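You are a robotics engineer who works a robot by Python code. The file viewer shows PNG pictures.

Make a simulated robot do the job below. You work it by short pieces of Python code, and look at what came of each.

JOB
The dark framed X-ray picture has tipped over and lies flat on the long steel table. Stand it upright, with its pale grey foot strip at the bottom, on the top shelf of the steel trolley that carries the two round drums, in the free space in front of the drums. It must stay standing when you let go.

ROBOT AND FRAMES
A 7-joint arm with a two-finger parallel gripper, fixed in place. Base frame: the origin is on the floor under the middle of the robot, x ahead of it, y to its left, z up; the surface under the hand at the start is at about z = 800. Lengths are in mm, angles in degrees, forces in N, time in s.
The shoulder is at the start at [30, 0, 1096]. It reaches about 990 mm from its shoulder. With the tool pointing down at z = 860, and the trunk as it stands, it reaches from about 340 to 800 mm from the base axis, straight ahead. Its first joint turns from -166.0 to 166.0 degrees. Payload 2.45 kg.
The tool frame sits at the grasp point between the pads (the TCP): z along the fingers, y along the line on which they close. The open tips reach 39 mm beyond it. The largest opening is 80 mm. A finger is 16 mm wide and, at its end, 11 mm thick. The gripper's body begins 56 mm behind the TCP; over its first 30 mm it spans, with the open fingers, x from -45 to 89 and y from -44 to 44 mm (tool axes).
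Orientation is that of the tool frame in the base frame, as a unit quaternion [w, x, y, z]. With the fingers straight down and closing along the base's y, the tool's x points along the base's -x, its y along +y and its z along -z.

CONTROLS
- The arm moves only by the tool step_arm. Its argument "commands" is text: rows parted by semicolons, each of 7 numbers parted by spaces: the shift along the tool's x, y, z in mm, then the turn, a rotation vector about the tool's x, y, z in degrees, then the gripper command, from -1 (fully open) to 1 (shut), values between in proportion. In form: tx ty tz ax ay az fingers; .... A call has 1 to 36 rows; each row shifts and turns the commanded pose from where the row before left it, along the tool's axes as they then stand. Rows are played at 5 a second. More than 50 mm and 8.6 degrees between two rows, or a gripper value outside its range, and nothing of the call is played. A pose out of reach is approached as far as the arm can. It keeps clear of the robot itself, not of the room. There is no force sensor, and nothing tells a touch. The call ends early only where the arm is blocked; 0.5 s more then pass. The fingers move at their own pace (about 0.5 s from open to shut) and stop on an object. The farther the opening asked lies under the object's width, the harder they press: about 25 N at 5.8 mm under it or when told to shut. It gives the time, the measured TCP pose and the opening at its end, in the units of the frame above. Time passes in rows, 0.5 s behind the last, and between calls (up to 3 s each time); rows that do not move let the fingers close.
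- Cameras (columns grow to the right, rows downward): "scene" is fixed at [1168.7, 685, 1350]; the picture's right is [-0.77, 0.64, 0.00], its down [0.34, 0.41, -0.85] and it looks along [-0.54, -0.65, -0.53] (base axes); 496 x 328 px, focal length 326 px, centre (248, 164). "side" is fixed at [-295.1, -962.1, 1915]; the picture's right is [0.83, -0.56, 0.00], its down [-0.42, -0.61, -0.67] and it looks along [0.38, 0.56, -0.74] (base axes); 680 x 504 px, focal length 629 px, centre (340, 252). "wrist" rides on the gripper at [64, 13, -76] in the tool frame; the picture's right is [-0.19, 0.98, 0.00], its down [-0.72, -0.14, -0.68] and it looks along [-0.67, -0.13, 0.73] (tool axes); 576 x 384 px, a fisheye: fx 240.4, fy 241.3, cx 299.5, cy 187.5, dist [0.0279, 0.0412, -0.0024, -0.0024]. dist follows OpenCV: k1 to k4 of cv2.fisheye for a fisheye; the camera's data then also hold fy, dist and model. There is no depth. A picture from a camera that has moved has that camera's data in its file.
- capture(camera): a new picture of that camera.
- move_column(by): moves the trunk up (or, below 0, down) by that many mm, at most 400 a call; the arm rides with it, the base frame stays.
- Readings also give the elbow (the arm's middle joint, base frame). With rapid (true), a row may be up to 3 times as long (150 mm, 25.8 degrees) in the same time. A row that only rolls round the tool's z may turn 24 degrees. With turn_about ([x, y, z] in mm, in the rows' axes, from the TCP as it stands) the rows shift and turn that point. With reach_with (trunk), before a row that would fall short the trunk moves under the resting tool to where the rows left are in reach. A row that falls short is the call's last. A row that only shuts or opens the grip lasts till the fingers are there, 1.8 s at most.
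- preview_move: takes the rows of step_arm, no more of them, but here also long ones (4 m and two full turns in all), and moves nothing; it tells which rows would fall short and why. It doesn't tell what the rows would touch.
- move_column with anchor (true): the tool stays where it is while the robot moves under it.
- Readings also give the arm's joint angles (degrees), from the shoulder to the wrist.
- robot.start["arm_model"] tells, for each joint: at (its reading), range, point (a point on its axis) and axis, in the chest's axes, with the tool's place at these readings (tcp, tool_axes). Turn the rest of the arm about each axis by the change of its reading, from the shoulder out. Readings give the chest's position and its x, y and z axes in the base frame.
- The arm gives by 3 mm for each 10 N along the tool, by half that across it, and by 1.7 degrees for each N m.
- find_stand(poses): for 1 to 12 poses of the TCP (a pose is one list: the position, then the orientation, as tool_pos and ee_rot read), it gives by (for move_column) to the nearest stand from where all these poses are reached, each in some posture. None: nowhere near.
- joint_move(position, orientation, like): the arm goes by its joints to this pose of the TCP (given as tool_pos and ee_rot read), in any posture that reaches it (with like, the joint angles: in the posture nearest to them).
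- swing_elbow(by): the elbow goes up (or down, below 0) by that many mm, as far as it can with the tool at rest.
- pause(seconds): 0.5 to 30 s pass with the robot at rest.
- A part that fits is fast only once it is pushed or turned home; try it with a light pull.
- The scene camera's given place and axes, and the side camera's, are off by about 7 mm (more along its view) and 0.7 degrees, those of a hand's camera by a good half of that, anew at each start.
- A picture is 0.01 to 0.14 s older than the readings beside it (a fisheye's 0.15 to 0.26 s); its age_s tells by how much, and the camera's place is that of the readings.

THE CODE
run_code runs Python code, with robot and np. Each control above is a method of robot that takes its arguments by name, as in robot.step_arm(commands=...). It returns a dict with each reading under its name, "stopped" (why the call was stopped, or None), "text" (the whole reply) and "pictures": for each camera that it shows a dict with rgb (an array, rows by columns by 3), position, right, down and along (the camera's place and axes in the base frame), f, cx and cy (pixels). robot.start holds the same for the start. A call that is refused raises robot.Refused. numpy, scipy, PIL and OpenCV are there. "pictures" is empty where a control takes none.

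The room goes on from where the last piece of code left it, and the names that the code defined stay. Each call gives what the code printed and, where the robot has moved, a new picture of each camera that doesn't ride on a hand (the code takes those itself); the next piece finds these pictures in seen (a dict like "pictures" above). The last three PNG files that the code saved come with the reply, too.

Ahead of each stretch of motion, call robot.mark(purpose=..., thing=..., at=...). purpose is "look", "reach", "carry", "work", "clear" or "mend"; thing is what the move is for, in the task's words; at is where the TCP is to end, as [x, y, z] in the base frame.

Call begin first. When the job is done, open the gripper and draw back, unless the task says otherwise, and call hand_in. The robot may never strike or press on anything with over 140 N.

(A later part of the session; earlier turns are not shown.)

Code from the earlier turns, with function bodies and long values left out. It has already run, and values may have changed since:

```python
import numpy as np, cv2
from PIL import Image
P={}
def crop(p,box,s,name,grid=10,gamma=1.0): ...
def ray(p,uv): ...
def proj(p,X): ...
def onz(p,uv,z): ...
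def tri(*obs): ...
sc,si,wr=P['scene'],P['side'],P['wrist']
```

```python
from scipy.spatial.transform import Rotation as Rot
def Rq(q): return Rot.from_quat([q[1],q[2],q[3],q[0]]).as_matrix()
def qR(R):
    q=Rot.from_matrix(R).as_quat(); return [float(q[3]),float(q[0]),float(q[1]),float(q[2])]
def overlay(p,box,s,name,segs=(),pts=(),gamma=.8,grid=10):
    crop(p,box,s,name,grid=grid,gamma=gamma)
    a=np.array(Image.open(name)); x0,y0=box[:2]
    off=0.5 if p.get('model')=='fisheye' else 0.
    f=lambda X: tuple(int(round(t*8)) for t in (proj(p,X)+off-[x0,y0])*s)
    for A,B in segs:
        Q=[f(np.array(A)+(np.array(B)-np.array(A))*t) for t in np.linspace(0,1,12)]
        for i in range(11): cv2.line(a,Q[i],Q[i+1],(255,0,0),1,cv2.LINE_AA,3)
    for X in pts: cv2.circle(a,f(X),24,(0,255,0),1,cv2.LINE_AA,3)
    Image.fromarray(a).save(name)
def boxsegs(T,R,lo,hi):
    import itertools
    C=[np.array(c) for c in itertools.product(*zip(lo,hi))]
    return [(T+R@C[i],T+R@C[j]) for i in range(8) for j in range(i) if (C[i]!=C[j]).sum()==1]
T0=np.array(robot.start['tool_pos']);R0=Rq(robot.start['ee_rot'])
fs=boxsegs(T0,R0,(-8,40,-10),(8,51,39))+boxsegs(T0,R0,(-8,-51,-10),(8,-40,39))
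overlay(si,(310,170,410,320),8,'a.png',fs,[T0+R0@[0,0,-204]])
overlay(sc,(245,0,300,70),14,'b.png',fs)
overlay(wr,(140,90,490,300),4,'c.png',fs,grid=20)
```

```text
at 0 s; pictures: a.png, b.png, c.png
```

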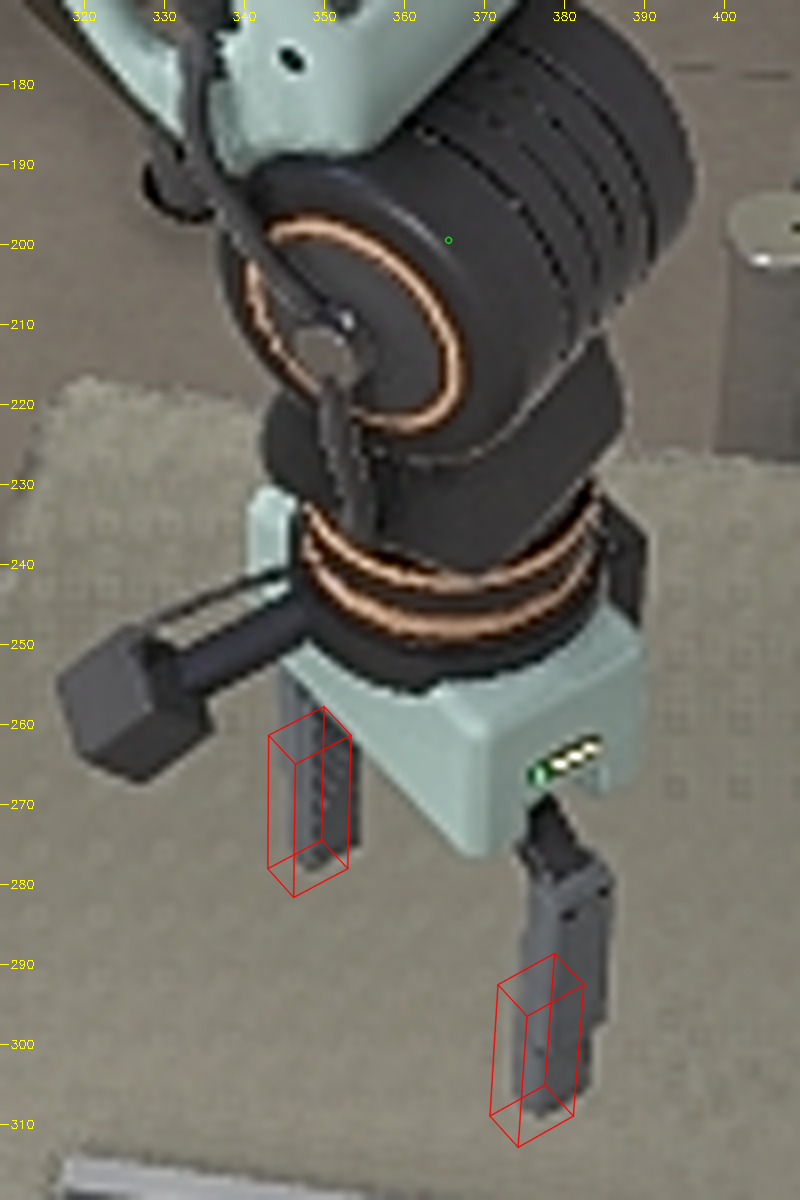

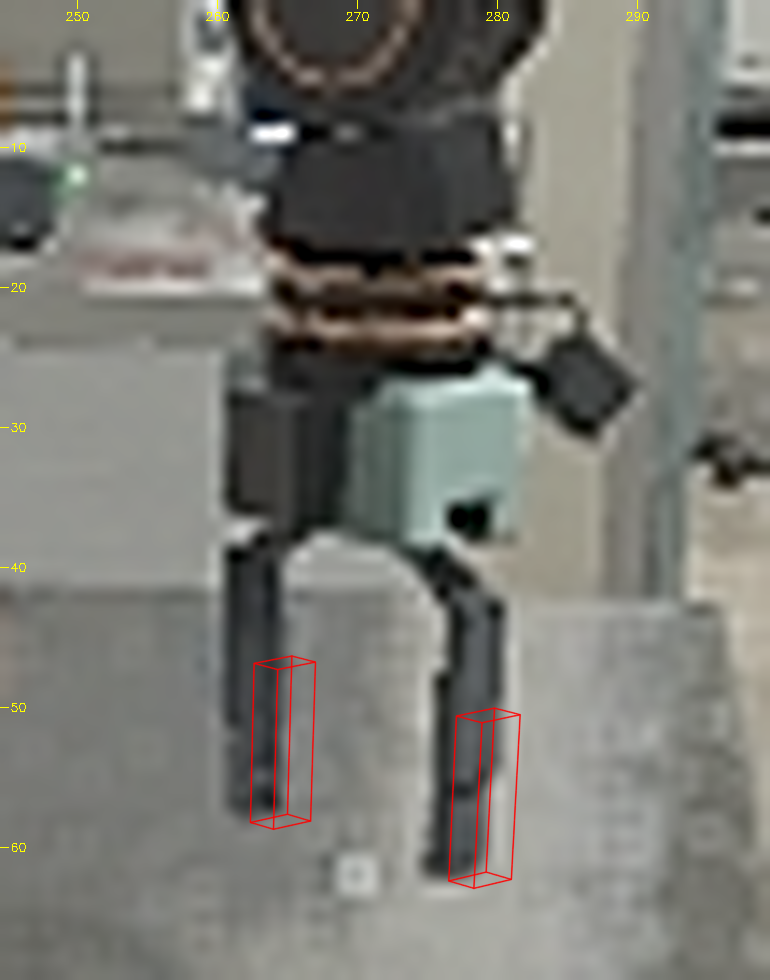

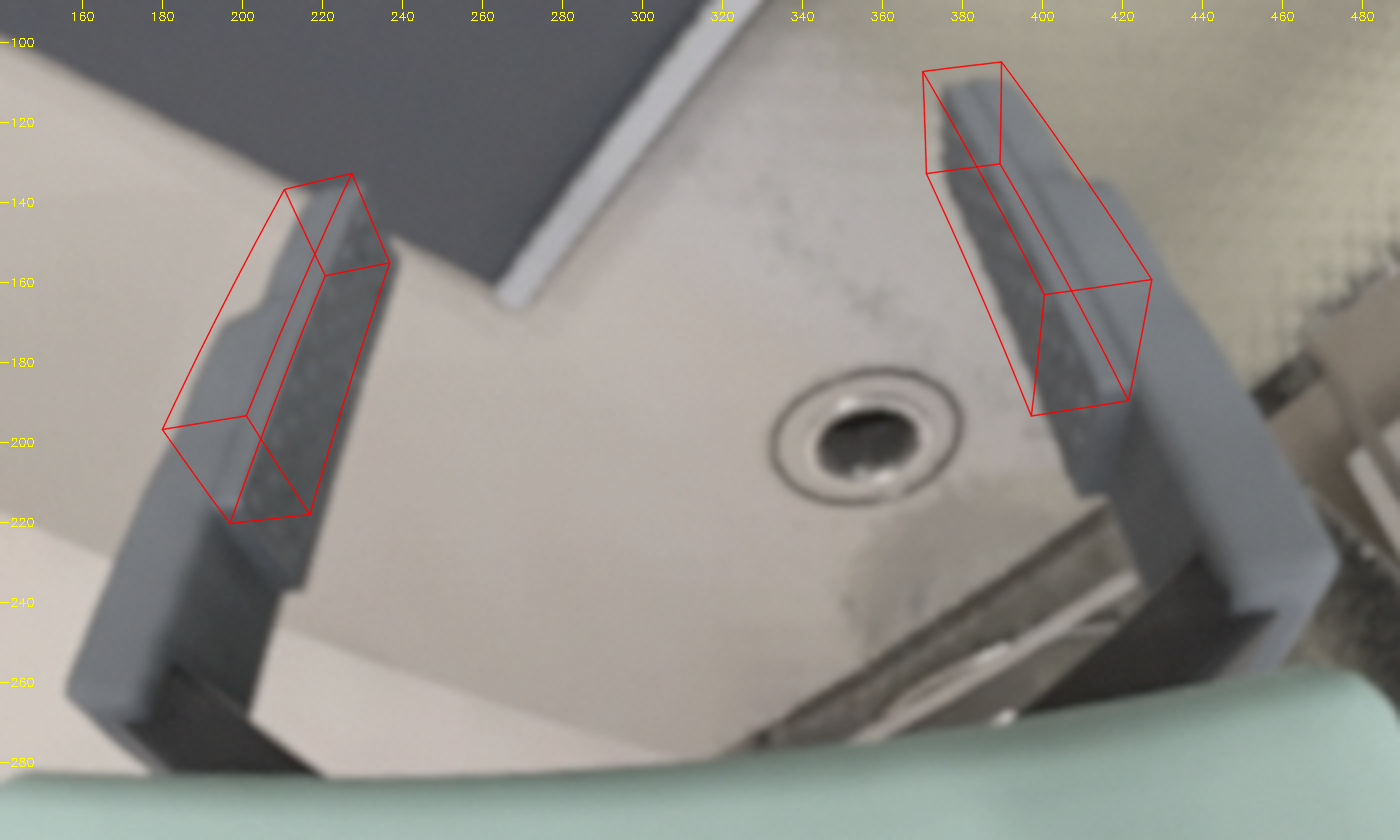

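```python
from scipy.optimize import least_squares
def corr(p,d,Rt=None):
    # d: 3 shift + 3 rot (deg), in camera axes
    q=dict(p); A=np.array([p['right'],p['down'],p['along']]).T
    U_,_,V_=np.linalg.svd(A);A=U_@V_
    q['position']=np.array(p['position'])+A@d[:3]; B=A@Rot.from_rotvec(np.radians(d[3:6])).as_matrix()
    q['right'],q['down'],q['along']=B.T
    if p.get('model')!='fisheye': q['cx']=p['cx']-.5;q['cy']=p['cy']-.5
    return q
IM={'sc0':('scene',sc),'si0':('side',si),'w0':('wrist',wr)}
OBS={'fno':{'si0':(317.8,314),'sc0':(290.7,98.9),'w0':(393,12.5)},
'fni':{'si0':(317,318.2),'w0':(385,5.5)},
'ffo':{'si0':(437.7,330.5),'sc0':(233.7,97),'w0':(269.5,168)},
'ffi':{'si0':(437.3,334.7),'w0':(262.5,163)},
'tf':{'si0':(424.5,480.3),'sc0':(241,78.7),'w0':(84,70)},
'tn':{'si0':(283,457.3),'sc0':(289,80)},
'drain':{'si0':(439,274.5),'sc0':(230.8,115.8),'w0':(356,198.3)},
'tape':{'sc0':(284.3,74),'si0':(294.3,470)},
'post1':{'sc0':(251,132),'si0':(406.6,198)},
'post2':{'sc0':(219,306.3),'si0':(430.3,54.5)},
}
KN=[('si0',T0+R0@[0,-45,39],(378.2,305.3),1),('si0',T0+R0@[0,45,39],(349.8,275),1),
    ('sc0',T0+R0@[0,-45,39],(262.7,57.3),.7),('sc0',T0+R0@[0,45,39],(276.8,61.8),.7),
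    ('w0',T0+R0@[7.5,-40,38.5],(230.5,135),1.5),('w0',T0+R0@[7.5,40,38.5],(375,111),1.5),
    ('w0',T0+R0@[-7.5,-40,38.5],(239,155),1.5)]
def BA(extra=None,verbose=True):
    names=list(OBS); cams=['scene','side','wrist']
    X0=[tri(*[(IM[i][1],uv) for i,uv in OBS[n].items()])[0] for n in names]
    def unpack(x): return {c:x[6*i:6*i+6] for i,c in enumerate(cams)},{n:x[18+3*i:21+3*i] for i,n in enumerate(names)}
    def res(x):
        D,X=unpack(x); C={i:corr(p,D[c]) for i,(c,p) in IM.items()}; r=[]
        for c in cams:
            s=np.array([4,4,7,.4,.4,.4])*(0.55 if c=='wrist' else 1); r+=list(D[c]/s)
        for n in names:
            for i,uv in OBS[n].items(): r+=list((proj(C[i],X[n])-uv)/(0.8 if IM[i][0]=='wrist' else .6))
        for i,Xk,uv,s in KN: r+=list((proj(C[i],Xk)-uv)/s)
        if extra: r+=list(extra(X,C))
        return np.array(r)
    s=least_squares(res,np.r_[np.zeros(18),np.ravel(X0)],loss='soft_l1',f_scale=2)
    D,X=unpack(s.x); C={i:corr(p,D[c]) for i,(c,p) in IM.items()}
    cov=np.linalg.inv(s.jac.T@s.jac); sd=np.sqrt(np.diag(cov))
    if verbose:
        print('cost',s.cost,D)
        for k,n in enumerate(names): print(n,X[n],uvz(X[n]),'sd',sd[18+3*k:21+3*k],{i:(proj(C[i],X[n])-uv).round(1).tolist() for i,uv in OBS[n].items()})
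    return D,X,C
U=np.array([1,1,0])/2**.5;V=np.array([1,-1,0])/2**.5;Z=np.array([0,0,1.])
def uvz(X): return np.array([X@U,X@V,X[2]])
def xyz(u,v,z): return u*U+v*V+z*Z
D,X,C=BA(lambda X,C:[(X['fno'][2]-X['ffo'][2])/.5,(X['fni'][2]-X['fno'][2])/.5,(X['ffi'][2]-X['ffo'][2])/.5,(X['tf'][2]-X['tn'][2])/.5,(X['post1'][2]-X['post2'][2])/.5])
for uv in [(295,290),(273,370),(252,440),(233,502),(318,217),(400,226.5),(570,246.5),(580,260),(600,500)]: print(uv,uvz(onz(C['si0'],uv,800)))
for uv in [(309.5,137),(303,82),(296,43),(254,136),(210,133)]: print(uv,uvz(onz(C['sc0'],uv,800)))
for z in (750,760,770,780):
    print(z,[uvz(onz(C['sc0'],uv,z))[:2] for uv in [(249,157),(242,196),(236,236),(226,296),(230,150)]],[uvz(onz(C['si0'],uv,z))[:2] for uv in [(426.5,80),(418,133),(410,190),(445,75.5)]])
```

```text
cost 7.2176006191849025 {'scene': array([ 0.99,  0.83, -0.91, -0.16,  0.37, -0.11]), 'side': array([ 0.47,  1.18,  2.15, -0.22, -0.21,  0.59]), 'wrist': array([-1.96, -1.13,  0.4 , -0.22, -0.04, -0.11])}
fno [ 119.44 -261.86  813.87] [-100.71  269.62  813.87] sd [1.17 1.35 1.94] {'si0': [0.0, -0.4], 'sc0': [0.2, 0.2], 'w0': [-0.3, -0.1]}
fni [ 111.49 -270.24  813.84] [-112.25  269.93  813.84] sd [1.17 1.35 2.  ] {'si0': [-0.1, -0.3], 'w0': [-0.2, -0.0]}
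ffo [ 302.94 -444.28  813.9 ] [-99.94 528.36 813.9 ] sd [1.69 1.25 1.91] {'si0': [0.3, -0.0], 'sc0': [0.2, -0.0], 'w0': [0.1, -0.3]}
ffi [ 293.54 -452.16  813.91] [-112.16  527.29  813.91] sd [1.75 1.28 1.95] {'si0': [-0.3, 0.4], 'w0': [0.2, 0.6]}
tf [  78.87 -671.22  798.4 ] [-418.86  530.39  798.4 ] sd [1.54 1.9  2.15] {'si0': [0.0, -0.0], 'sc0': [-0.1, -0.1], 'w0': [-0.0, -0.1]}
tn [-107.37 -489.27  798.42] [-421.88  270.04  798.42] sd [1.87 1.96 2.18] {'si0': [0.1, 0.0], 'sc0': [0.3, 0.1]}
drain [ 416.67 -317.4   794.56] [ 70.2  519.06 794.56] sd [2.27 1.63 2.43] {'si0': [-0.3, 0.3], 'sc0': [0.2, 0.4], 'w0': [-0.1, 1.0]}
tape [-107.12 -530.46  821.46] [-450.84  299.35  821.46] sd [1.9  2.21 3.62] {'sc0': [-0.3, 0.0], 'si0': [-0.1, -0.0]}
post1 [ 492.95 -100.04  829.75] [277.83 419.31 829.75] sd [2.36 2.38 2.31] {'sc0': [0.0, 0.1], 'si0': [0.0, 0.0]}
post2 [978.72 384.33 829.74] [963.82 420.3  829.74] sd [3.69 3.76 2.36] {'sc0': [-0.0, -0.0], 'si0': [-0.1, -0.1]}
(295, 290) [-35.02 202.78 800.  ]
(273, 370) [-245.94  205.76  800.  ]
(252, 440) [-399.87  204.68  800.  ]
(233, 502) [-517.39  203.16  800.  ]
(318, 217) [203.   206.68 800.  ]
(400, 226.5) [204.95 413.03 800.  ]
(570, 246.5) [207.8  820.57 800.  ]
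(580, 260) [167.77 840.93 800.  ]
(600, 500) [-400.54  835.39  800.  ]
(309.5, 137) [237.17 208.57 800.  ]
(303, 82) [-392.19  198.78  800.  ]
(296, 43) [-1333.54   202.47   800.  ]
(254, 136) [249.49 410.35 800.  ]
(210, 133) [241.7  574.75 800.  ]
750 [array([316.85, 422.5 ]), array([543.73, 423.8 ]), array([709.88, 421.77]), array([885.44, 421.71]), array([273.75, 496.69])] [array([940.06, 417.75]), array([652.48, 417.86]), array([397.09, 421.02]), array([976.88, 475.87])]
760 [array([333.44, 421.14]), array([556.54, 422.42]), array([719.92, 420.42]), array([892.55, 420.36]), array([291.06, 494.09])] [array([924.33, 418.21]), array([639.23, 418.32]), array([386.03, 421.46]), array([960.84, 475.84])]
770 [array([350.03, 419.78]), array([569.35, 421.04]), array([729.95, 419.07]), array([899.66, 419.01]), array([308.37, 491.49])] [array([908.6 , 418.68]), array([625.98, 418.79]), array([374.97, 421.89]), array([944.79, 475.8 ])]
780 [array([366.62, 418.42]), array([582.16, 419.66]), array([739.99, 417.72]), array([906.77, 417.67]), array([325.68, 488.89])] [array([892.88, 419.15]), array([612.73, 419.25]), array([363.92, 422.33]), array([928.75, 475.77])]
at 0 s; pictures: none, as the robot has not moved
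```

```python
def circ(c,r,z,n=36):
    Q=[np.array([c[0]+r*np.cos(a),c[1]+r*np.sin(a),z]) for a in np.linspace(0,2*np.pi,n+1)]
    return list(zip(Q[:-1],Q[1:]))
def raw(q):
    q=dict(q)
    if q.get('model')!='fisheye': q['cx']+=.5;q['cy']+=.5
    return q
sg=circ((0,0),175,915)+circ((0,0),175,670)
overlay(raw(C['sc0']),(290,50,430,190),6,'a.png',sg)
overlay(raw(C['si0']),(100,160,320,380),4,'b.png',sg)
print('tape r',[uvz(onz(C['si0'],uv,821.5)) for uv in [(279.5,470),(309,470),(294.3,455.5),(294.3,484.5)]])
from scipy.optimize import minimize
# quasi-static pushing, uv plane. body axes: a = toward foot (initially +u), b = far side (initially +v)
def rot2(t): return np.array([[np.cos(t),-np.sin(t)],[np.sin(t),np.cos(t)]])
def supports(c,t,kind,com):
    R=rot2(t)
    S=[np.array(s,float) for s in [(160,-130),(160,130),(-160,-130),(-160,130)]]
    v=lambda s:(c+R@s)[1]
    if v(S[2])<205:
        if v(S[3])>205: S[2]=S[2]+(S[3]-S[2])*(205-v(S[2]))/(v(S[3])-v(S[2]))
        else:
            S[2]=S[2]+(S[0]-S[2])*(205-v(S[2]))/(v(S[0])-v(S[2])); S[3]=S[3]+(S[1]-S[3])*(205-v(S[3]))/(v(S[1])-v(S[3]))
    S=np.array(S)
    from scipy.optimize import nnls
    A=np.vstack([np.ones(4)*100,S.T,np.eye(4)*1.]); w=nnls(A,np.r_[100,com,0,np.zeros(4)])[0]
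    return S,w
def sim(path,mu,kind=0,com=5,c0=(-260.5,399.5),t0=0.003,rp=8,step=2.):
    c=np.array(c0,float);t=t0;out=[]
    for A,B in zip(path[:-1],path[1:]):
        n=max(1,int(np.linalg.norm(B-A)/step))
        for k in range(1,n+1):
            p=A+(B-A)*k/n; R=rot2(t); pb=R.T@(p-c); pen=130+rp-pb[1]
            if pen>0:
                S,w=supports(c,t,kind,com); r=np.array([pb[0],130.]); dp=R.T@((B-A)/n)
                def tw(om,vt): return np.array([vt+om*r[1],-pen-om*r[0]])
                def cost(x,vt=None):
                    om=x[0]/200; v=tw(om,x[1] if vt is None else vt)
                    return w@np.sqrt((v[0]-om*S[:,1])**2+(v[1]+om*S[:,0])**2+1e-3)
                from scipy.optimize import minimize_scalar
                fn=0.5
                for it in range(3):
                    s=minimize(lambda x:cost(x)+mu*fn*np.sqrt((x[1]-dp[0])**2+1e-4),[1,0],method='BFGS'); x=s.x
                    om=x[0]/200; v=tw(om,x[1]); vv=np.c_[v[0]-om*S[:,1],v[1]+om*S[:,0]]
                    fn=-(w@(vv/np.sqrt((vv**2).sum(1)+1e-3)[:,None]))[1]
                c=c+R@v; t+=om
            R=rot2(t); rb=R.T@(np.array([-451,299.5])-c); d=np.linalg.norm(np.maximum(np.abs(rb)-[160,130],0))-25
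            out.append((p[0],p[1],c[0],c[1],np.degrees(t),d,pb[0]))
    return np.array(out)
for name,path in {'A':[(-385,545),(-380,440),(-372,300)],'B':[(-395,545),(-380,440),(-365,300)],'C':[(-395,545),(-395,440),(-380,300)]}.items():
  for mu in (.3,.9):
    o=sim(np.array(path,float),mu,step=4)
    print(name,mu,'min roll gap',o[10:,5].min().round(1)); print(o[[len(o)//4,len(o)//2,3*len(o)//4,-1]].round(0))
```

```text
tape r [array([-455.5 ,  273.54,  821.5 ]), array([-446.25,  325.29,  821.5 ]), array([-424.62,  293.39,  821.5 ]), array([-476.28,  305.43,  821.5 ])]
A 0.3 min roll gap 18.0
[[-382.  480. -244.  361.    8.   28. -119.]
 [-379.  420. -226.  322.   17.   37. -119.]
 [-375.  360. -211.  285.   25.   26. -118.]
 [-372.  300. -199.  250.   34.   31. -118.]]
A 0.9 min roll gap 21.5
[[-382.  480. -241.  361.    8.   31. -123.]
 [-379.  420. -223.  322.   17.   40. -123.]
 [-375.  360. -208.  286.   25.   30. -122.]
 [-372.  300. -196.  252.   34.   32. -121.]]
B 0.3 min roll gap 21.5
[[-386.  480. -244.  362.    8.   29. -123.]
 [-378.  420. -223.  323.   17.   40. -121.]
 [-371.  360. -205.  286.   25.   32. -120.]
 [-365.  300. -190.  252.   34.   38. -119.]]
B 0.9 min roll gap 26.5
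[[-386.  480. -237.  361.    8.   36. -132.]
 [-378.  420. -214.  324.   16.   50. -132.]
 [-371.  360. -196.  289.   25.   42. -131.]
 [-365.  300. -182.  256.   33.   43. -130.]]
C 0.3 min roll gap 19.8
[[-395.  480. -245.  363.    8.   28. -132.]
 [-393.  420. -228.  326.   17.   36. -131.]
 [-386.  360. -211.  291.   26.   28. -130.]
 [-380.  300. -197.  258.   34.   29. -130.]]
C 0.9 min roll gap 21.6
[[-395.  480. -243.  363.    8.   30. -134.]
 [-393.  420. -226.  326.   17.   38. -133.]
 [-386.  360. -209.  292.   26.   30. -132.]
 [-380.  300. -195.  259.   34.   30. -132.]]
at 0 s; pictures: a.png, b.png
```

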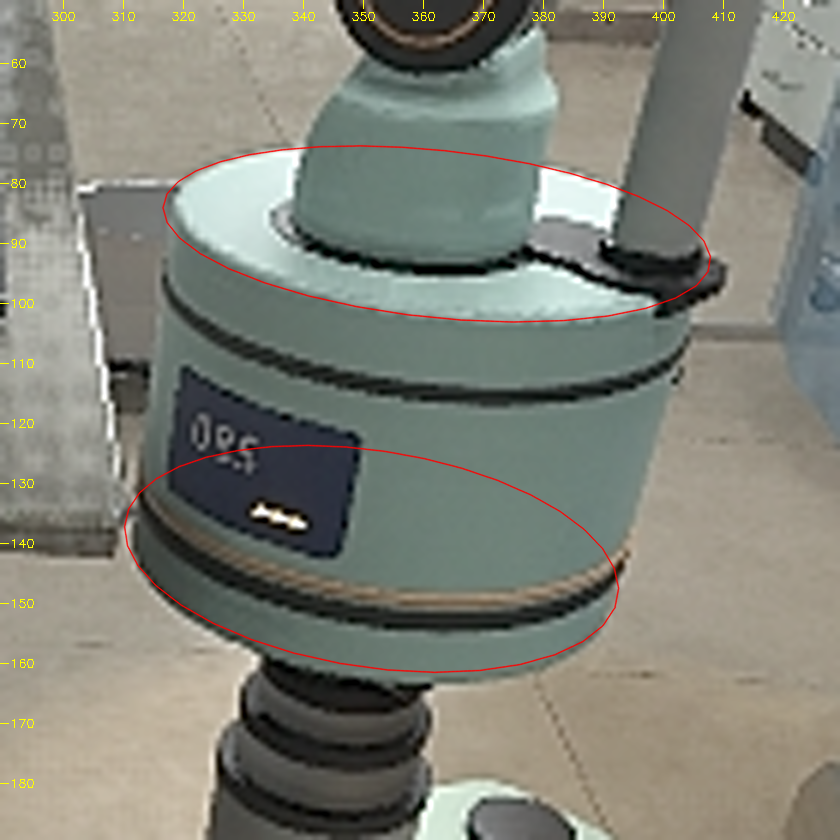

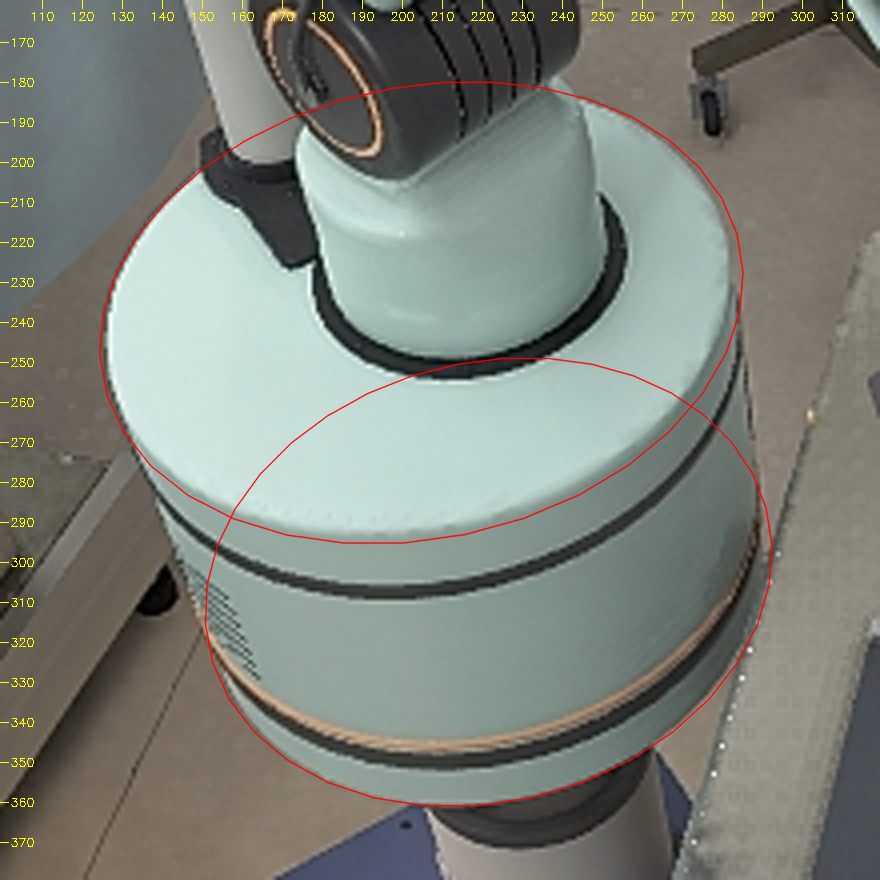

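```python
from scipy.spatial.transform import Slerp
def Rdown(theta):
    t=np.radians(theta); x=xyz(np.sin(t),-np.cos(t),0); z=-Z
    return np.c_[x,np.cross(z,x),z]
def Rgrasp(theta,pitch=0):
    # pitch: 0 horizontal, 90 pointing down
    return Rdown(theta)@Rot.from_euler('x',-(90-pitch),degrees=True).as_matrix()
print(Rgrasp(45),Rdown(45))
CMD=[T0.copy(),R0.copy()]
def mkrows(poses,start=None):
    T,R=start or CMD; out=[]
    for T2,R2,g in poses:
        d=R.T@(T2-T); w=np.degrees(Rot.from_matrix(R.T@R2).as_rotvec())
        out.append(' '.join(f'{a:.3f}' for a in [*d,*w,g])); T,R=T2,R2
    return '; '.join(out)
def ease(n,a=.3):
    # trapezoid speed profile, n rows
    t=(np.arange(n)+.5)/n; v=np.minimum(1,np.minimum(t,1-t)/a); v=np.sin(v*np.pi/2); return np.cumsum(v)/v.sum()
def line(T1,R1,g0,g1,n,start=None):
    T,R=start or CMD; sl=Slerp([0,1],Rot.from_matrix([R,R1]))
    return [(T+(T1-T)*s,sl(min(s,1)).as_matrix(),g0+(g1-g0)*s) for s in ease(n)]
def maxstep(poses):
    a=np.array([[float(x) for x in r.split()] for r in mkrows(poses).split(';')])
    return len(a),np.linalg.norm(a[:,:3],axis=1).max().round(1),np.linalg.norm(a[:,3:6],axis=1).max().round(1)
def go(poses,**k):
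    global last
    r=robot.step_arm(commands=mkrows(poses),**k); last=r
    CMD[0],CMD[1]=poses[-1][0].copy(),poses[-1][1].copy()
    rep(r); return r
def rep(r):
    T=np.array(r['tool_pos']);R=Rq(r['ee_rot'])
    print(r['text']); print('stopped',r['stopped'],'uvz',uvz(T),'err uvz',uvz(T-CMD[0]),'rot err',np.degrees(Rot.from_matrix(CMD[1].T@R).as_rotvec()))
AM=robot.start['arm_model']
def FK(q,h=0):
    Rr=np.eye(3);t=np.zeros(3);pts=[]
    for i in range(7):
        p=np.array(AM['point'][i]);a=np.array(AM['axis'][i]);a/=np.linalg.norm(a)
        pts.append(Rr@p+t)
        Ri=Rot.from_rotvec(a*np.radians(q[i]-AM['at'][i])).as_matrix()
        t=t+Rr@(p-Ri@p);Rr=Rr@Ri
    o=np.array([.4,-.4,1095.8+h])
    return Rr@np.array(AM['tcp'])+t+o,Rr@np.array(AM['tool_axes']).T,np.array(pts)+o
def IK(T,R,q0,h):
    lo,hi=np.array(AM['range']).T
    def f(q):
        a,b,_=FK(q,h); return np.r_[a-T,np.degrees(Rot.from_matrix(b.T@R).as_rotvec())*5,(q-q0)*.02]
    s=least_squares(f,np.clip(q0,lo+.1,hi-.1),bounds=(lo,hi)); return s.x,np.linalg.norm(s.fun[:6])
q=np.array(AM['at'])
key=[(xyz(-388,550,845),Rdown(0)),(xyz(-378,295,845),Rdown(36)),(xyz(-380,150,900),Rgrasp(36,45)),(xyz(-370,100,797),Rgrasp(36)),(xyz(-305,148,797),Rgrasp(36)),(xyz(-250,300,1050),Rgrasp(36,45)),(xyz(-50,420,1190),Rdown(45)),(xyz(590,478,1190),Rdown(90)),(xyz(590,478,1060),Rdown(90))]
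for T,R in key:
    q,e=IK(T,R,q,200); print(q.round(0),round(e,2),'elbow',uvz(FK(q,200)[2][3]).round(0))
print(robot.find_stand(poses=[[*T,*qR(R)] for T,R in key])['text'])
```

```text
[[-0.  0.  1.]
 [ 1.  0.  0.]
 [ 0.  1. -0.]] [[-0.  1. -0.]
 [ 1.  0. -0.]
 [ 0. -0. -1.]]
[ 80.  81.  -5.  61.   8.  38. -42.] 0.02 elbow [-217.  352. 1319.]
[ 98.  68.  -3. 104.  18.   9. -36.] 0.01 elbow [-292.  254. 1413.]
[139.  71.  12.  97.  20.  51. -69.] 0.01 elbow [-374.   -2. 1394.]
[146. 110.  14.  46.  20. 107. -70.] 0.02 elbow [-340.  -41. 1119.]
[145. 106.  15.  65.  21.  93. -73.] 0.0 elbow [-355.  -36. 1150.]
[129.  49.  24. 123.  34.  40. -60.] 0.01 elbow [-304.   71. 1536.]
[ 67.  17.  13. 128.  -6.  36.  41.] 0.03 elbow [ -28.  169. 1673.]
[ -5.  57.   3.  52.  -3.  71. 143.] 0.03 elbow [ 300.  254. 1481.]
[ -5.  66.   3.  54.  -3.  59. 143.] 0.0 elbow [ 319.  270. 1422.]
by: None
at 0 s; pictures: scene, side
```

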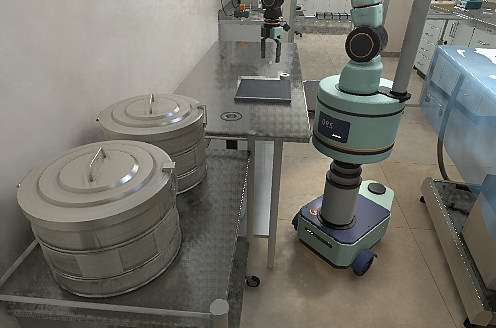

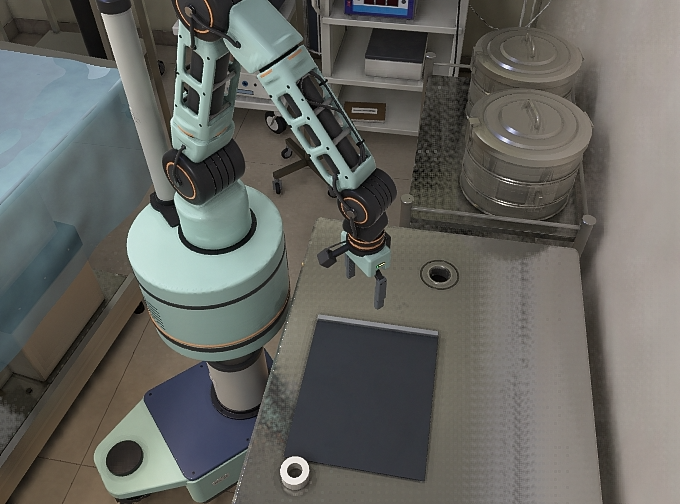

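```python
def fs(L): return robot.find_stand(poses=[[*map(float,T),*qR(R)] for T,R in L])['text']
for T,R in key: print(uvz(T), fs([(T,R)]))
print(fs(key[:2]),fs(key[3:5]),fs(key[:5]),fs(key[5:]))
```

```text
[-388.  550.  845.] by: 0.0
[-378.  295.  845.] by: 0.0
[-380.  150.  900.] by: 0.0
[-370.  100.  797.] by: 0.0
[-305.  148.  797.] by: 0.0
[-250.  300. 1050.] by: 0.0
[ -50.  420. 1190.] by: 0.0
[ 590.  478. 1190.] by: 200.0
[ 590.  478. 1060.] by: 100.0
by: 0.0 by: 0.0 by: 0.0 by: 200.0
at 0 s; pictures: scene, side
```

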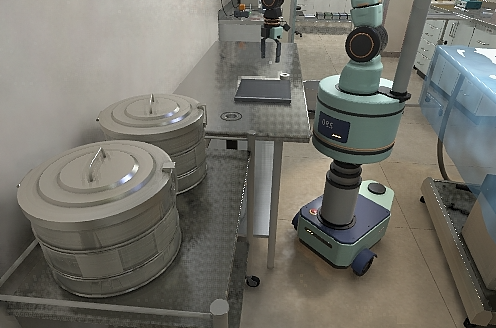

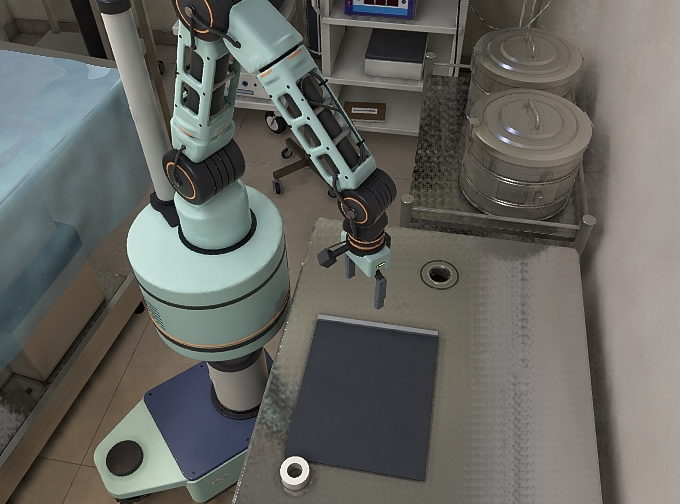

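```python
for h in (100,150,175,200,225):
    print(h,[fs([(T-Z*h,R)]) for T,R in key])
```

```text
100 ['by: -100.0', 'by: 0.0', 'by: 0.0', 'by: -100.0', 'by: 0.0', 'by: 0.0', 'by: 0.0', 'by: 100.0', 'by: 0.0']
150 ['by: -100.0', 'by: 0.0', 'by: 0.0', 'by: -100.0', 'by: -100.0', 'by: 0.0', 'by: 0.0', 'by: 100.0', 'by: 0.0']
175 ['by: -100.0', 'by: 0.0', 'by: 0.0', 'by: -100.0', 'by: -100.0', 'by: 0.0', 'by: 0.0', 'by: 100.0', 'by: 0.0']
200 ['by: -100.0', 'by: 0.0', 'by: 0.0', 'by: -100.0', 'by: -100.0', 'by: 0.0', 'by: 0.0', 'by: 0.0', 'by: 0.0']
225 ['by: -100.0', 'by: 0.0', 'by: 0.0', 'by: -100.0', 'by: -100.0', 'by: 0.0', 'by: 0.0', 'by: 0.0', 'by: 0.0']
at 0 s; pictures: scene, side
```

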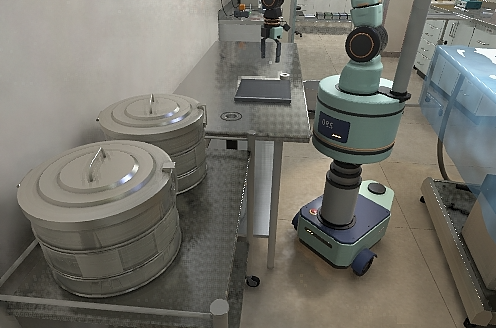

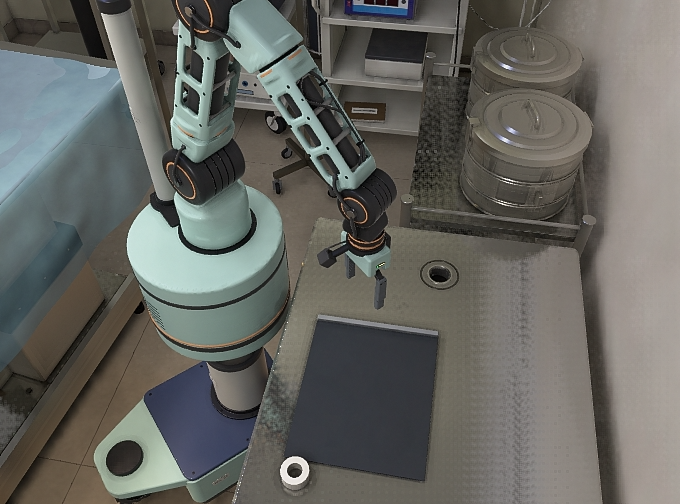

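```python
for h in (0,150,200):
    r=robot.preview_move(commands=mkrows([(T-Z*h,R,1) for T,R in key]))
    print(h,r['text'])
```

```text
0 would fall short: row 7, 8, 9 (row 7: the arm would meet the robot's body; short by 170.0 mm and 29.0 degrees; another posture of the arm reaches the last pose; with reach_with the robot looks for a place from which the rows are in reach)
150 every row is in reach
200 every row is in reach
at 0 s; pictures: scene, side
```

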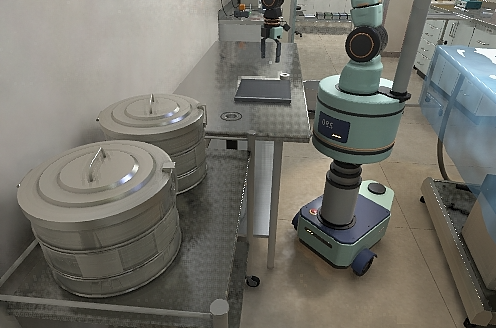

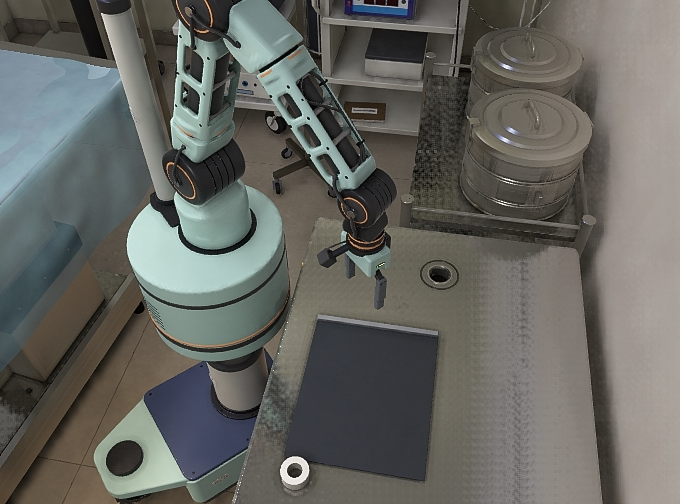

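```python
T1=xyz(-390,552,892)
robot.mark(purpose='reach',thing='X-ray picture',at=T1.round(0).tolist())
r=robot.move_column(by=200,anchor=True); rep(r)
CMD[0]=np.array(r['tool_pos']);CMD[1]=Rq(r['ee_rot'])
ps=line(T1,Rdown(0),-1,1,13); print(maxstep(ps))
pv=robot.preview_move(commands=mkrows(ps))['text']; print(pv)
if 'every row' in pv:
    r=go(ps)
    w1=robot.capture(camera='wrist')['pictures']['wrist']; r1=r
    crop(w1,(0,0,576,384),2.5,'a.png',grid=20,gamma=.9)
```

```text
t: 3.5
tool_pos: [160.7, -368.6, 1013.7]
ee_rot: [0.0, -0.001, 1.0, 0.0]
grip_width: 80.0
joint angles: [71.8, 39.6, 1.5, 130.7, -5.7, 9.8, -65.0]
elbow: [122.4, -273.8, 1581.1]
trunk travel left (down, up): [-325.0, 215.0]
chest position: [-0.7, -0.0, 1294.2]
chest axes: [[1.0, 0.0001, -0.0002], [-0.0001, 1.0, 0.0001], [0.0002, -0.0001, 1.0]]
stopped None uvz [-147.01  374.27 1013.7 ] err uvz [ 0.14 -0.57 -1.3 ] rot err [0. 0. 0.]
(13, np.float64(31.8), np.float64(4.4))
every row is in reach
t: 6.7
tool_pos: [114.9, -665.5, 892.9]
ee_rot: [0.001, 0.385, 0.923, 0.002]
grip_width: 0.0
joint angles: [80.0, 75.2, -5.3, 65.1, 8.3, 40.1, -42.5]
elbow: [96.0, -396.2, 1358.4]
joints allow a turn about the tool's z of: [240.0, -160.0]
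trunk travel left (down, up): [-325.0, 215.0]
chest position: [-0.7, -0.2, 1294.2]
chest axes: [[1.0, 0.0001, -0.0002], [-0.0001, 1.0, 0.0002], [0.0002, -0.0002, 1.0]]
stopped None uvz [-389.33  551.83  892.9 ] err uvz [ 0.67 -0.17  0.9 ] rot err [-0.26 -0.02  0.28]
at 7 s; pictures: scene, side, a.png
```

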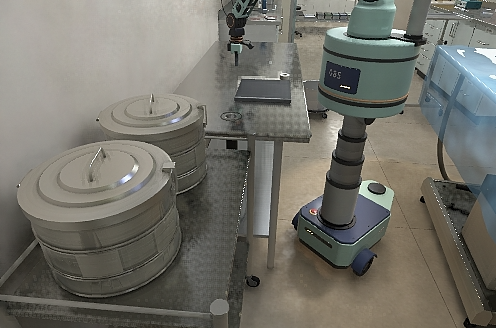

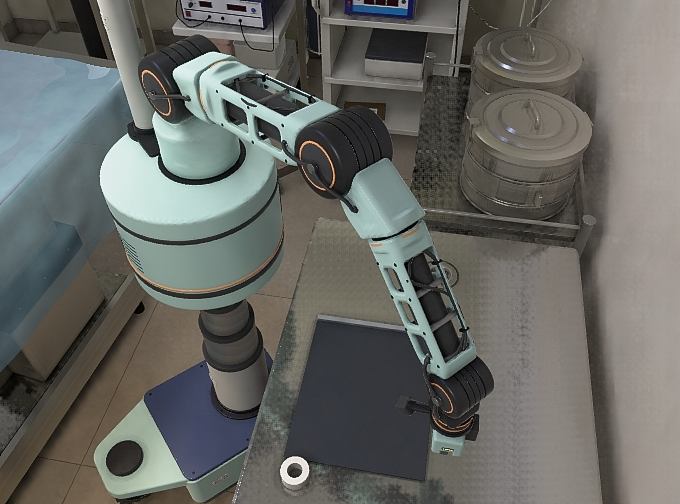

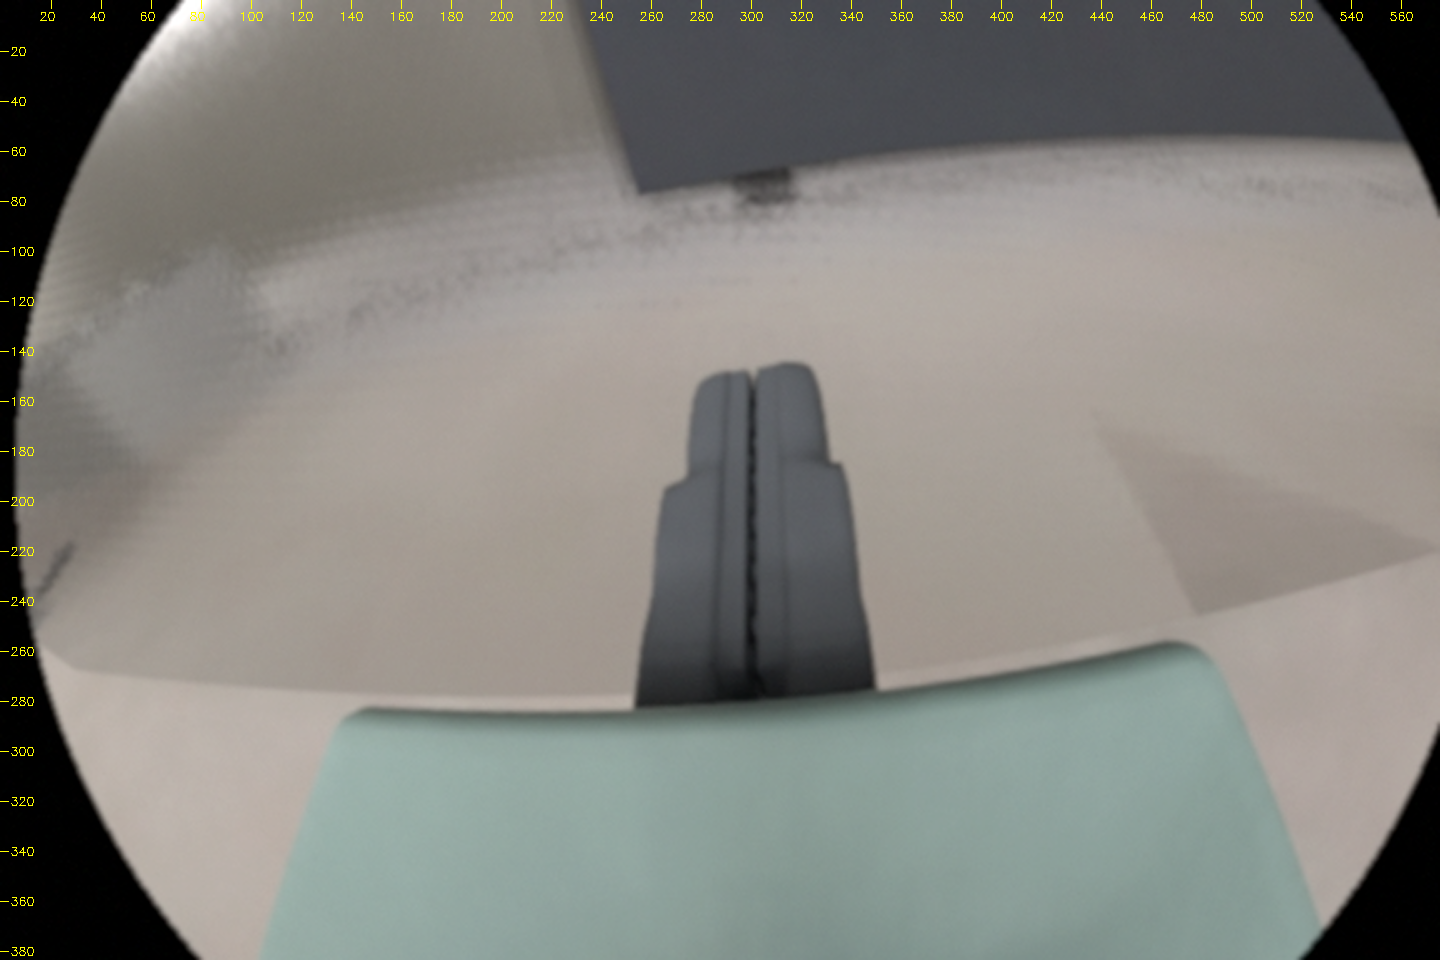

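```python
def intool(p,r,uv,x):
    o,d=ray(p,uv);T=np.array(r['tool_pos']);R=Rq(r['ee_rot']);o=R.T@(o-T);d=R.T@d
    return o+d*(x-o[0])/d[0]
cw1=corr(w1,D['wrist'])
for uv in [(300.5,146.5),(277,152),(325,147),(274,191),(331,185),(265,194)]: print(uv,intool(cw1,r1,uv,7.5))
for uv in [(230.5,135),(375,111),(205,165),(194,216),(414,188)]: print(uv,intool(C['w0'],robot.start,uv,7.5))
print(uvz(onz(cw1,(254.5,77.3),798.4)),uvz(onz(cw1,(560,56),803)))
print(tri((cw1,(254.5,77.3)),(C['w0'],(84,70))))
sc1=seen['scene'];si1=seen['side']
Tt=np.array(r1['tool_pos']);Rt=Rq(r1['ee_rot'])
overlay(raw(corr(sc1,D['scene'])),(215,30,275,95),14,'a.png',boxsegs(Tt,Rt,(-8,-11,-10),(8,11,39)))
crop(w1,(220,40,360,220),6,'b.png')
print(uvz(w1['position']),uvz(Tt+Rt@[64,13,-76]))
```

```text
(300.5, 146.5) [ 7.5  -1.83 10.28]
(277, 152) [  7.5  -12.29   9.02]
(325, 147) [7.5  8.65 6.97]
(274, 191) [  7.5  -11.58 -15.57]
(331, 185) [  7.5    8.84 -16.62]
(265, 194) [  7.5  -14.87 -16.47]
(230.5, 135) [  7.5  -40.02  38.04]
(375, 111) [ 7.5  39.85 36.94]
(205, 165) [  7.5  -47.86  12.81]
(194, 216) [  7.5  -42.08 -20.59]
(414, 188) [  7.5   39.15 -21.48]
[-422.02  532.33  798.4 ] [-158.7   533.58  803.  ]
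(array([  78.4, -676.7,  793.2]), [0.3, 0.3])
[-378.66  488.4   971.5 ] [-376.36  487.87  968.94]
at 7 s; pictures: a.png, b.png
```

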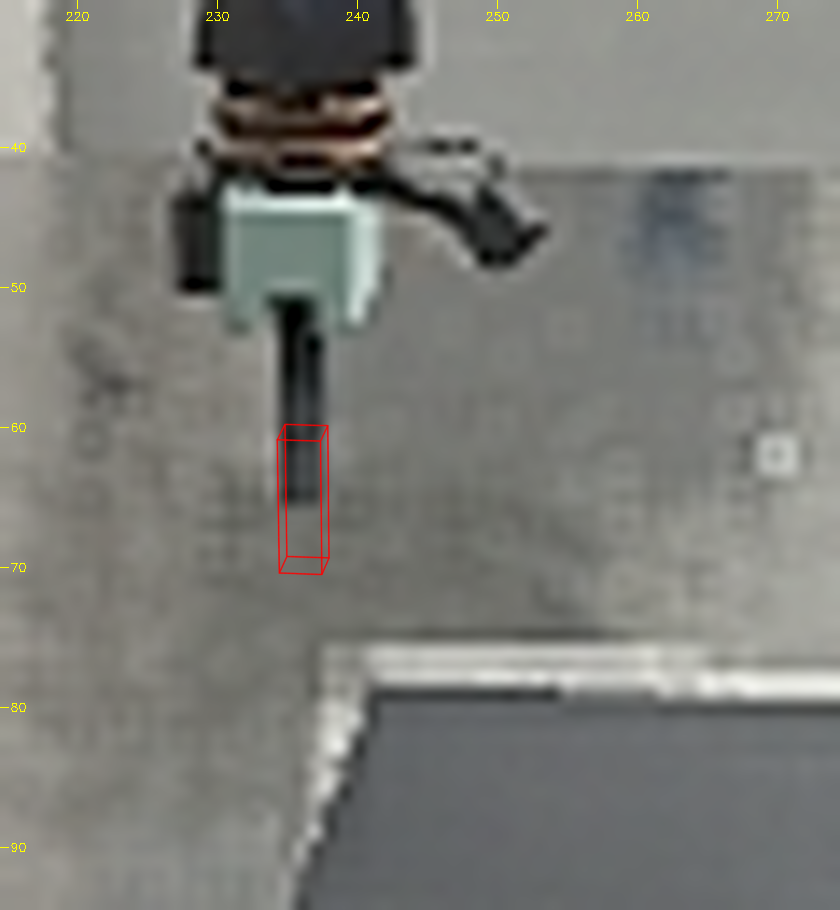

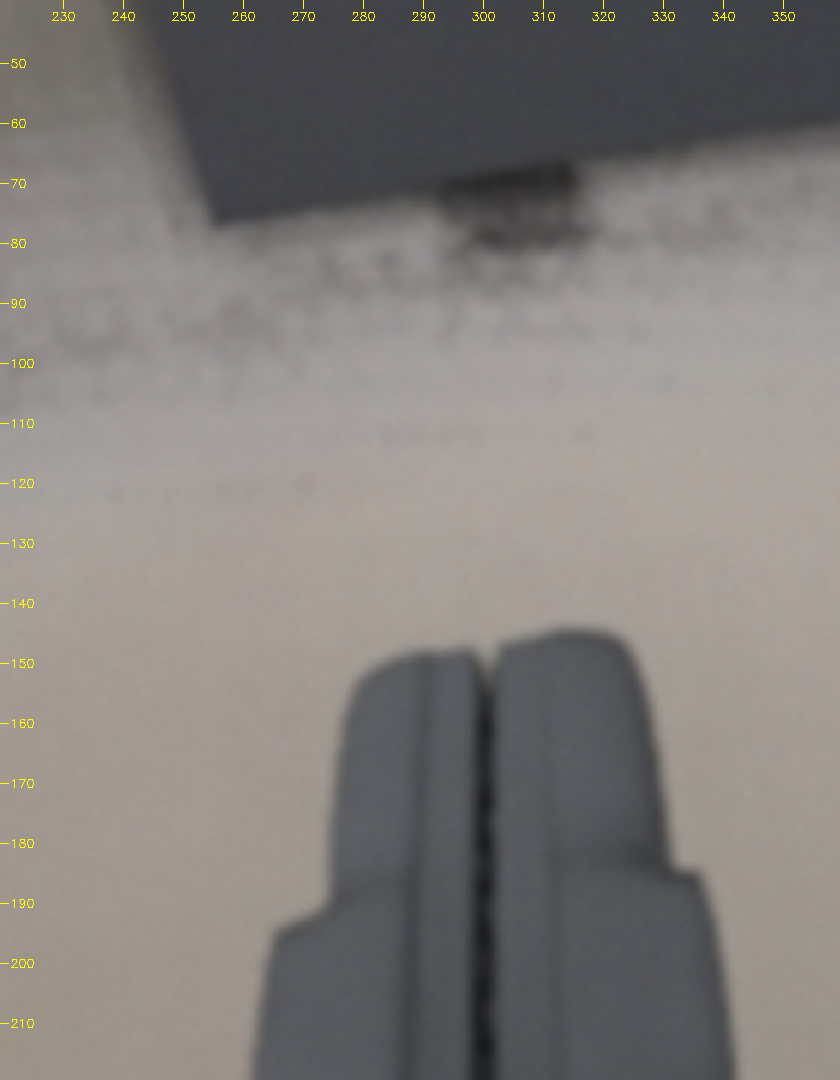

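```python
def camtool(p,r):
    T=np.array(r['tool_pos']);R=Rq(r['ee_rot']);A=np.array([p['right'],p['down'],p['along']])
    return R.T@(p['position']-T),(A@R)
np.set_printoptions(precision=3)
for p,r in [(wr,robot.start),(w1,r1)]: print(*camtool(p,r))
for i in range(3):
    rr=robot.capture(camera='wrist'); print(rr.get('tool_pos'),rr['pictures']['wrist']['position'])
np.set_printoptions(precision=2)
IM['w1']=('wrist',w1); OBS['tf']['w1']=(254.5,77.3)
KN.append(('w1',Tt+Rt@[7.5,0,12],(300.5,146.5),2.5))
ex=lambda X,C:[(X['fno'][2]-X['ffo'][2])/.5,(X['fni'][2]-X['fno'][2])/.5,(X['ffi'][2]-X['ffo'][2])/.5,(X['tf'][2]-X['tn'][2])/.5,(X['post1'][2]-X['post2'][2])/.5]
D,X,C=BA(ex)
crop(sc,(225,70,300,125),18,'a.png',gamma=.8)
crop(si,(400,455,440,495),20,'b.png',gamma=.7)
crop(si,(410,250,470,345),12,'c.png',gamma=.7)
```

```text
[ 65.174  13.13  -77.8  ] [[-0.195  0.981 -0.001]
 [-0.718 -0.143 -0.682]
 [-0.669 -0.133  0.732]]
[ 63.456  10.714 -78.572] [[-0.192  0.981 -0.001]
 [-0.719 -0.141 -0.681]
 [-0.668 -0.13   0.732]]
None [  77.6 -613.1  971.5]
None [  77.6 -613.1  971.5]
None [  77.6 -613.1  971.5]
cost 10.336071462734026 {'scene': array([ 1.07,  1.48, -2.34, -0.15,  0.36, -0.12]), 'side': array([ 0.8 ,  0.65, -3.54, -0.25, -0.24,  0.57]), 'wrist': array([-1.18, -1.26, -0.56, -0.22, -0.22, -0.23])}
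fno [ 118.8  -261.81  813.33] [-101.12  269.13  813.33] sd [1.13 1.35 1.94] {'si0': [0.0, -0.5], 'sc0': [0.3, 0.3], 'w0': [-0.4, -0.1]}
fni [ 110.82 -270.17  813.29] [-112.67  269.4   813.29] sd [1.13 1.35 2.  ] {'si0': [-0.1, -0.4], 'w0': [-0.3, -0.0]}
ffo [ 303.08 -444.99  813.36] [-100.35  528.97  813.36] sd [1.61 1.19 1.91] {'si0': [0.2, -0.1], 'sc0': [0.1, 0.1], 'w0': [0.0, -0.3]}
ffi [ 293.7  -452.92  813.35] [-112.58  527.94  813.35] sd [1.68 1.22 1.95] {'si0': [-0.3, 0.4], 'w0': [0.2, 0.6]}
tf [  77.73 -673.94  798.67] [-421.59  531.51  798.67] sd [0.78 1.06 2.21] {'si0': [0.2, 0.3], 'sc0': [-0.2, -0.2], 'w0': [-0.5, 0.1], 'w1': [0.3, -0.4]}
tn [-109.05 -490.79  798.66] [-424.15  269.93  798.66] sd [1.58 1.66 2.24] {'si0': [0.1, 0.0], 'sc0': [0.3, -0.0]}
drain [ 416.86 -317.76  794.21] [ 70.07 519.45 794.21] sd [2.25 1.65 2.47] {'si0': [-0.4, 0.3], 'sc0': [0.2, 0.4], 'w0': [-0.1, 1.1]}
tape [-108.68 -531.89  821.17] [-452.95  299.26  821.17] sd [1.65 1.96 3.63] {'sc0': [-0.2, 0.0], 'si0': [-0.1, -0.0]}
post1 [493.18 -99.93 829.97] [278.07 419.39 829.97] sd [2.37 2.4  2.33] {'sc0': [0.0, -0.0], 'si0': [0.0, -0.0]}
post2 [979.59 385.44 829.98] [965.22 420.13 829.98] sd [3.69 3.71 2.37] {'sc0': [-0.0, 0.0], 'si0': [-0.0, 0.0]}
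at 7 s; pictures: a.png, b.png, c.png
```

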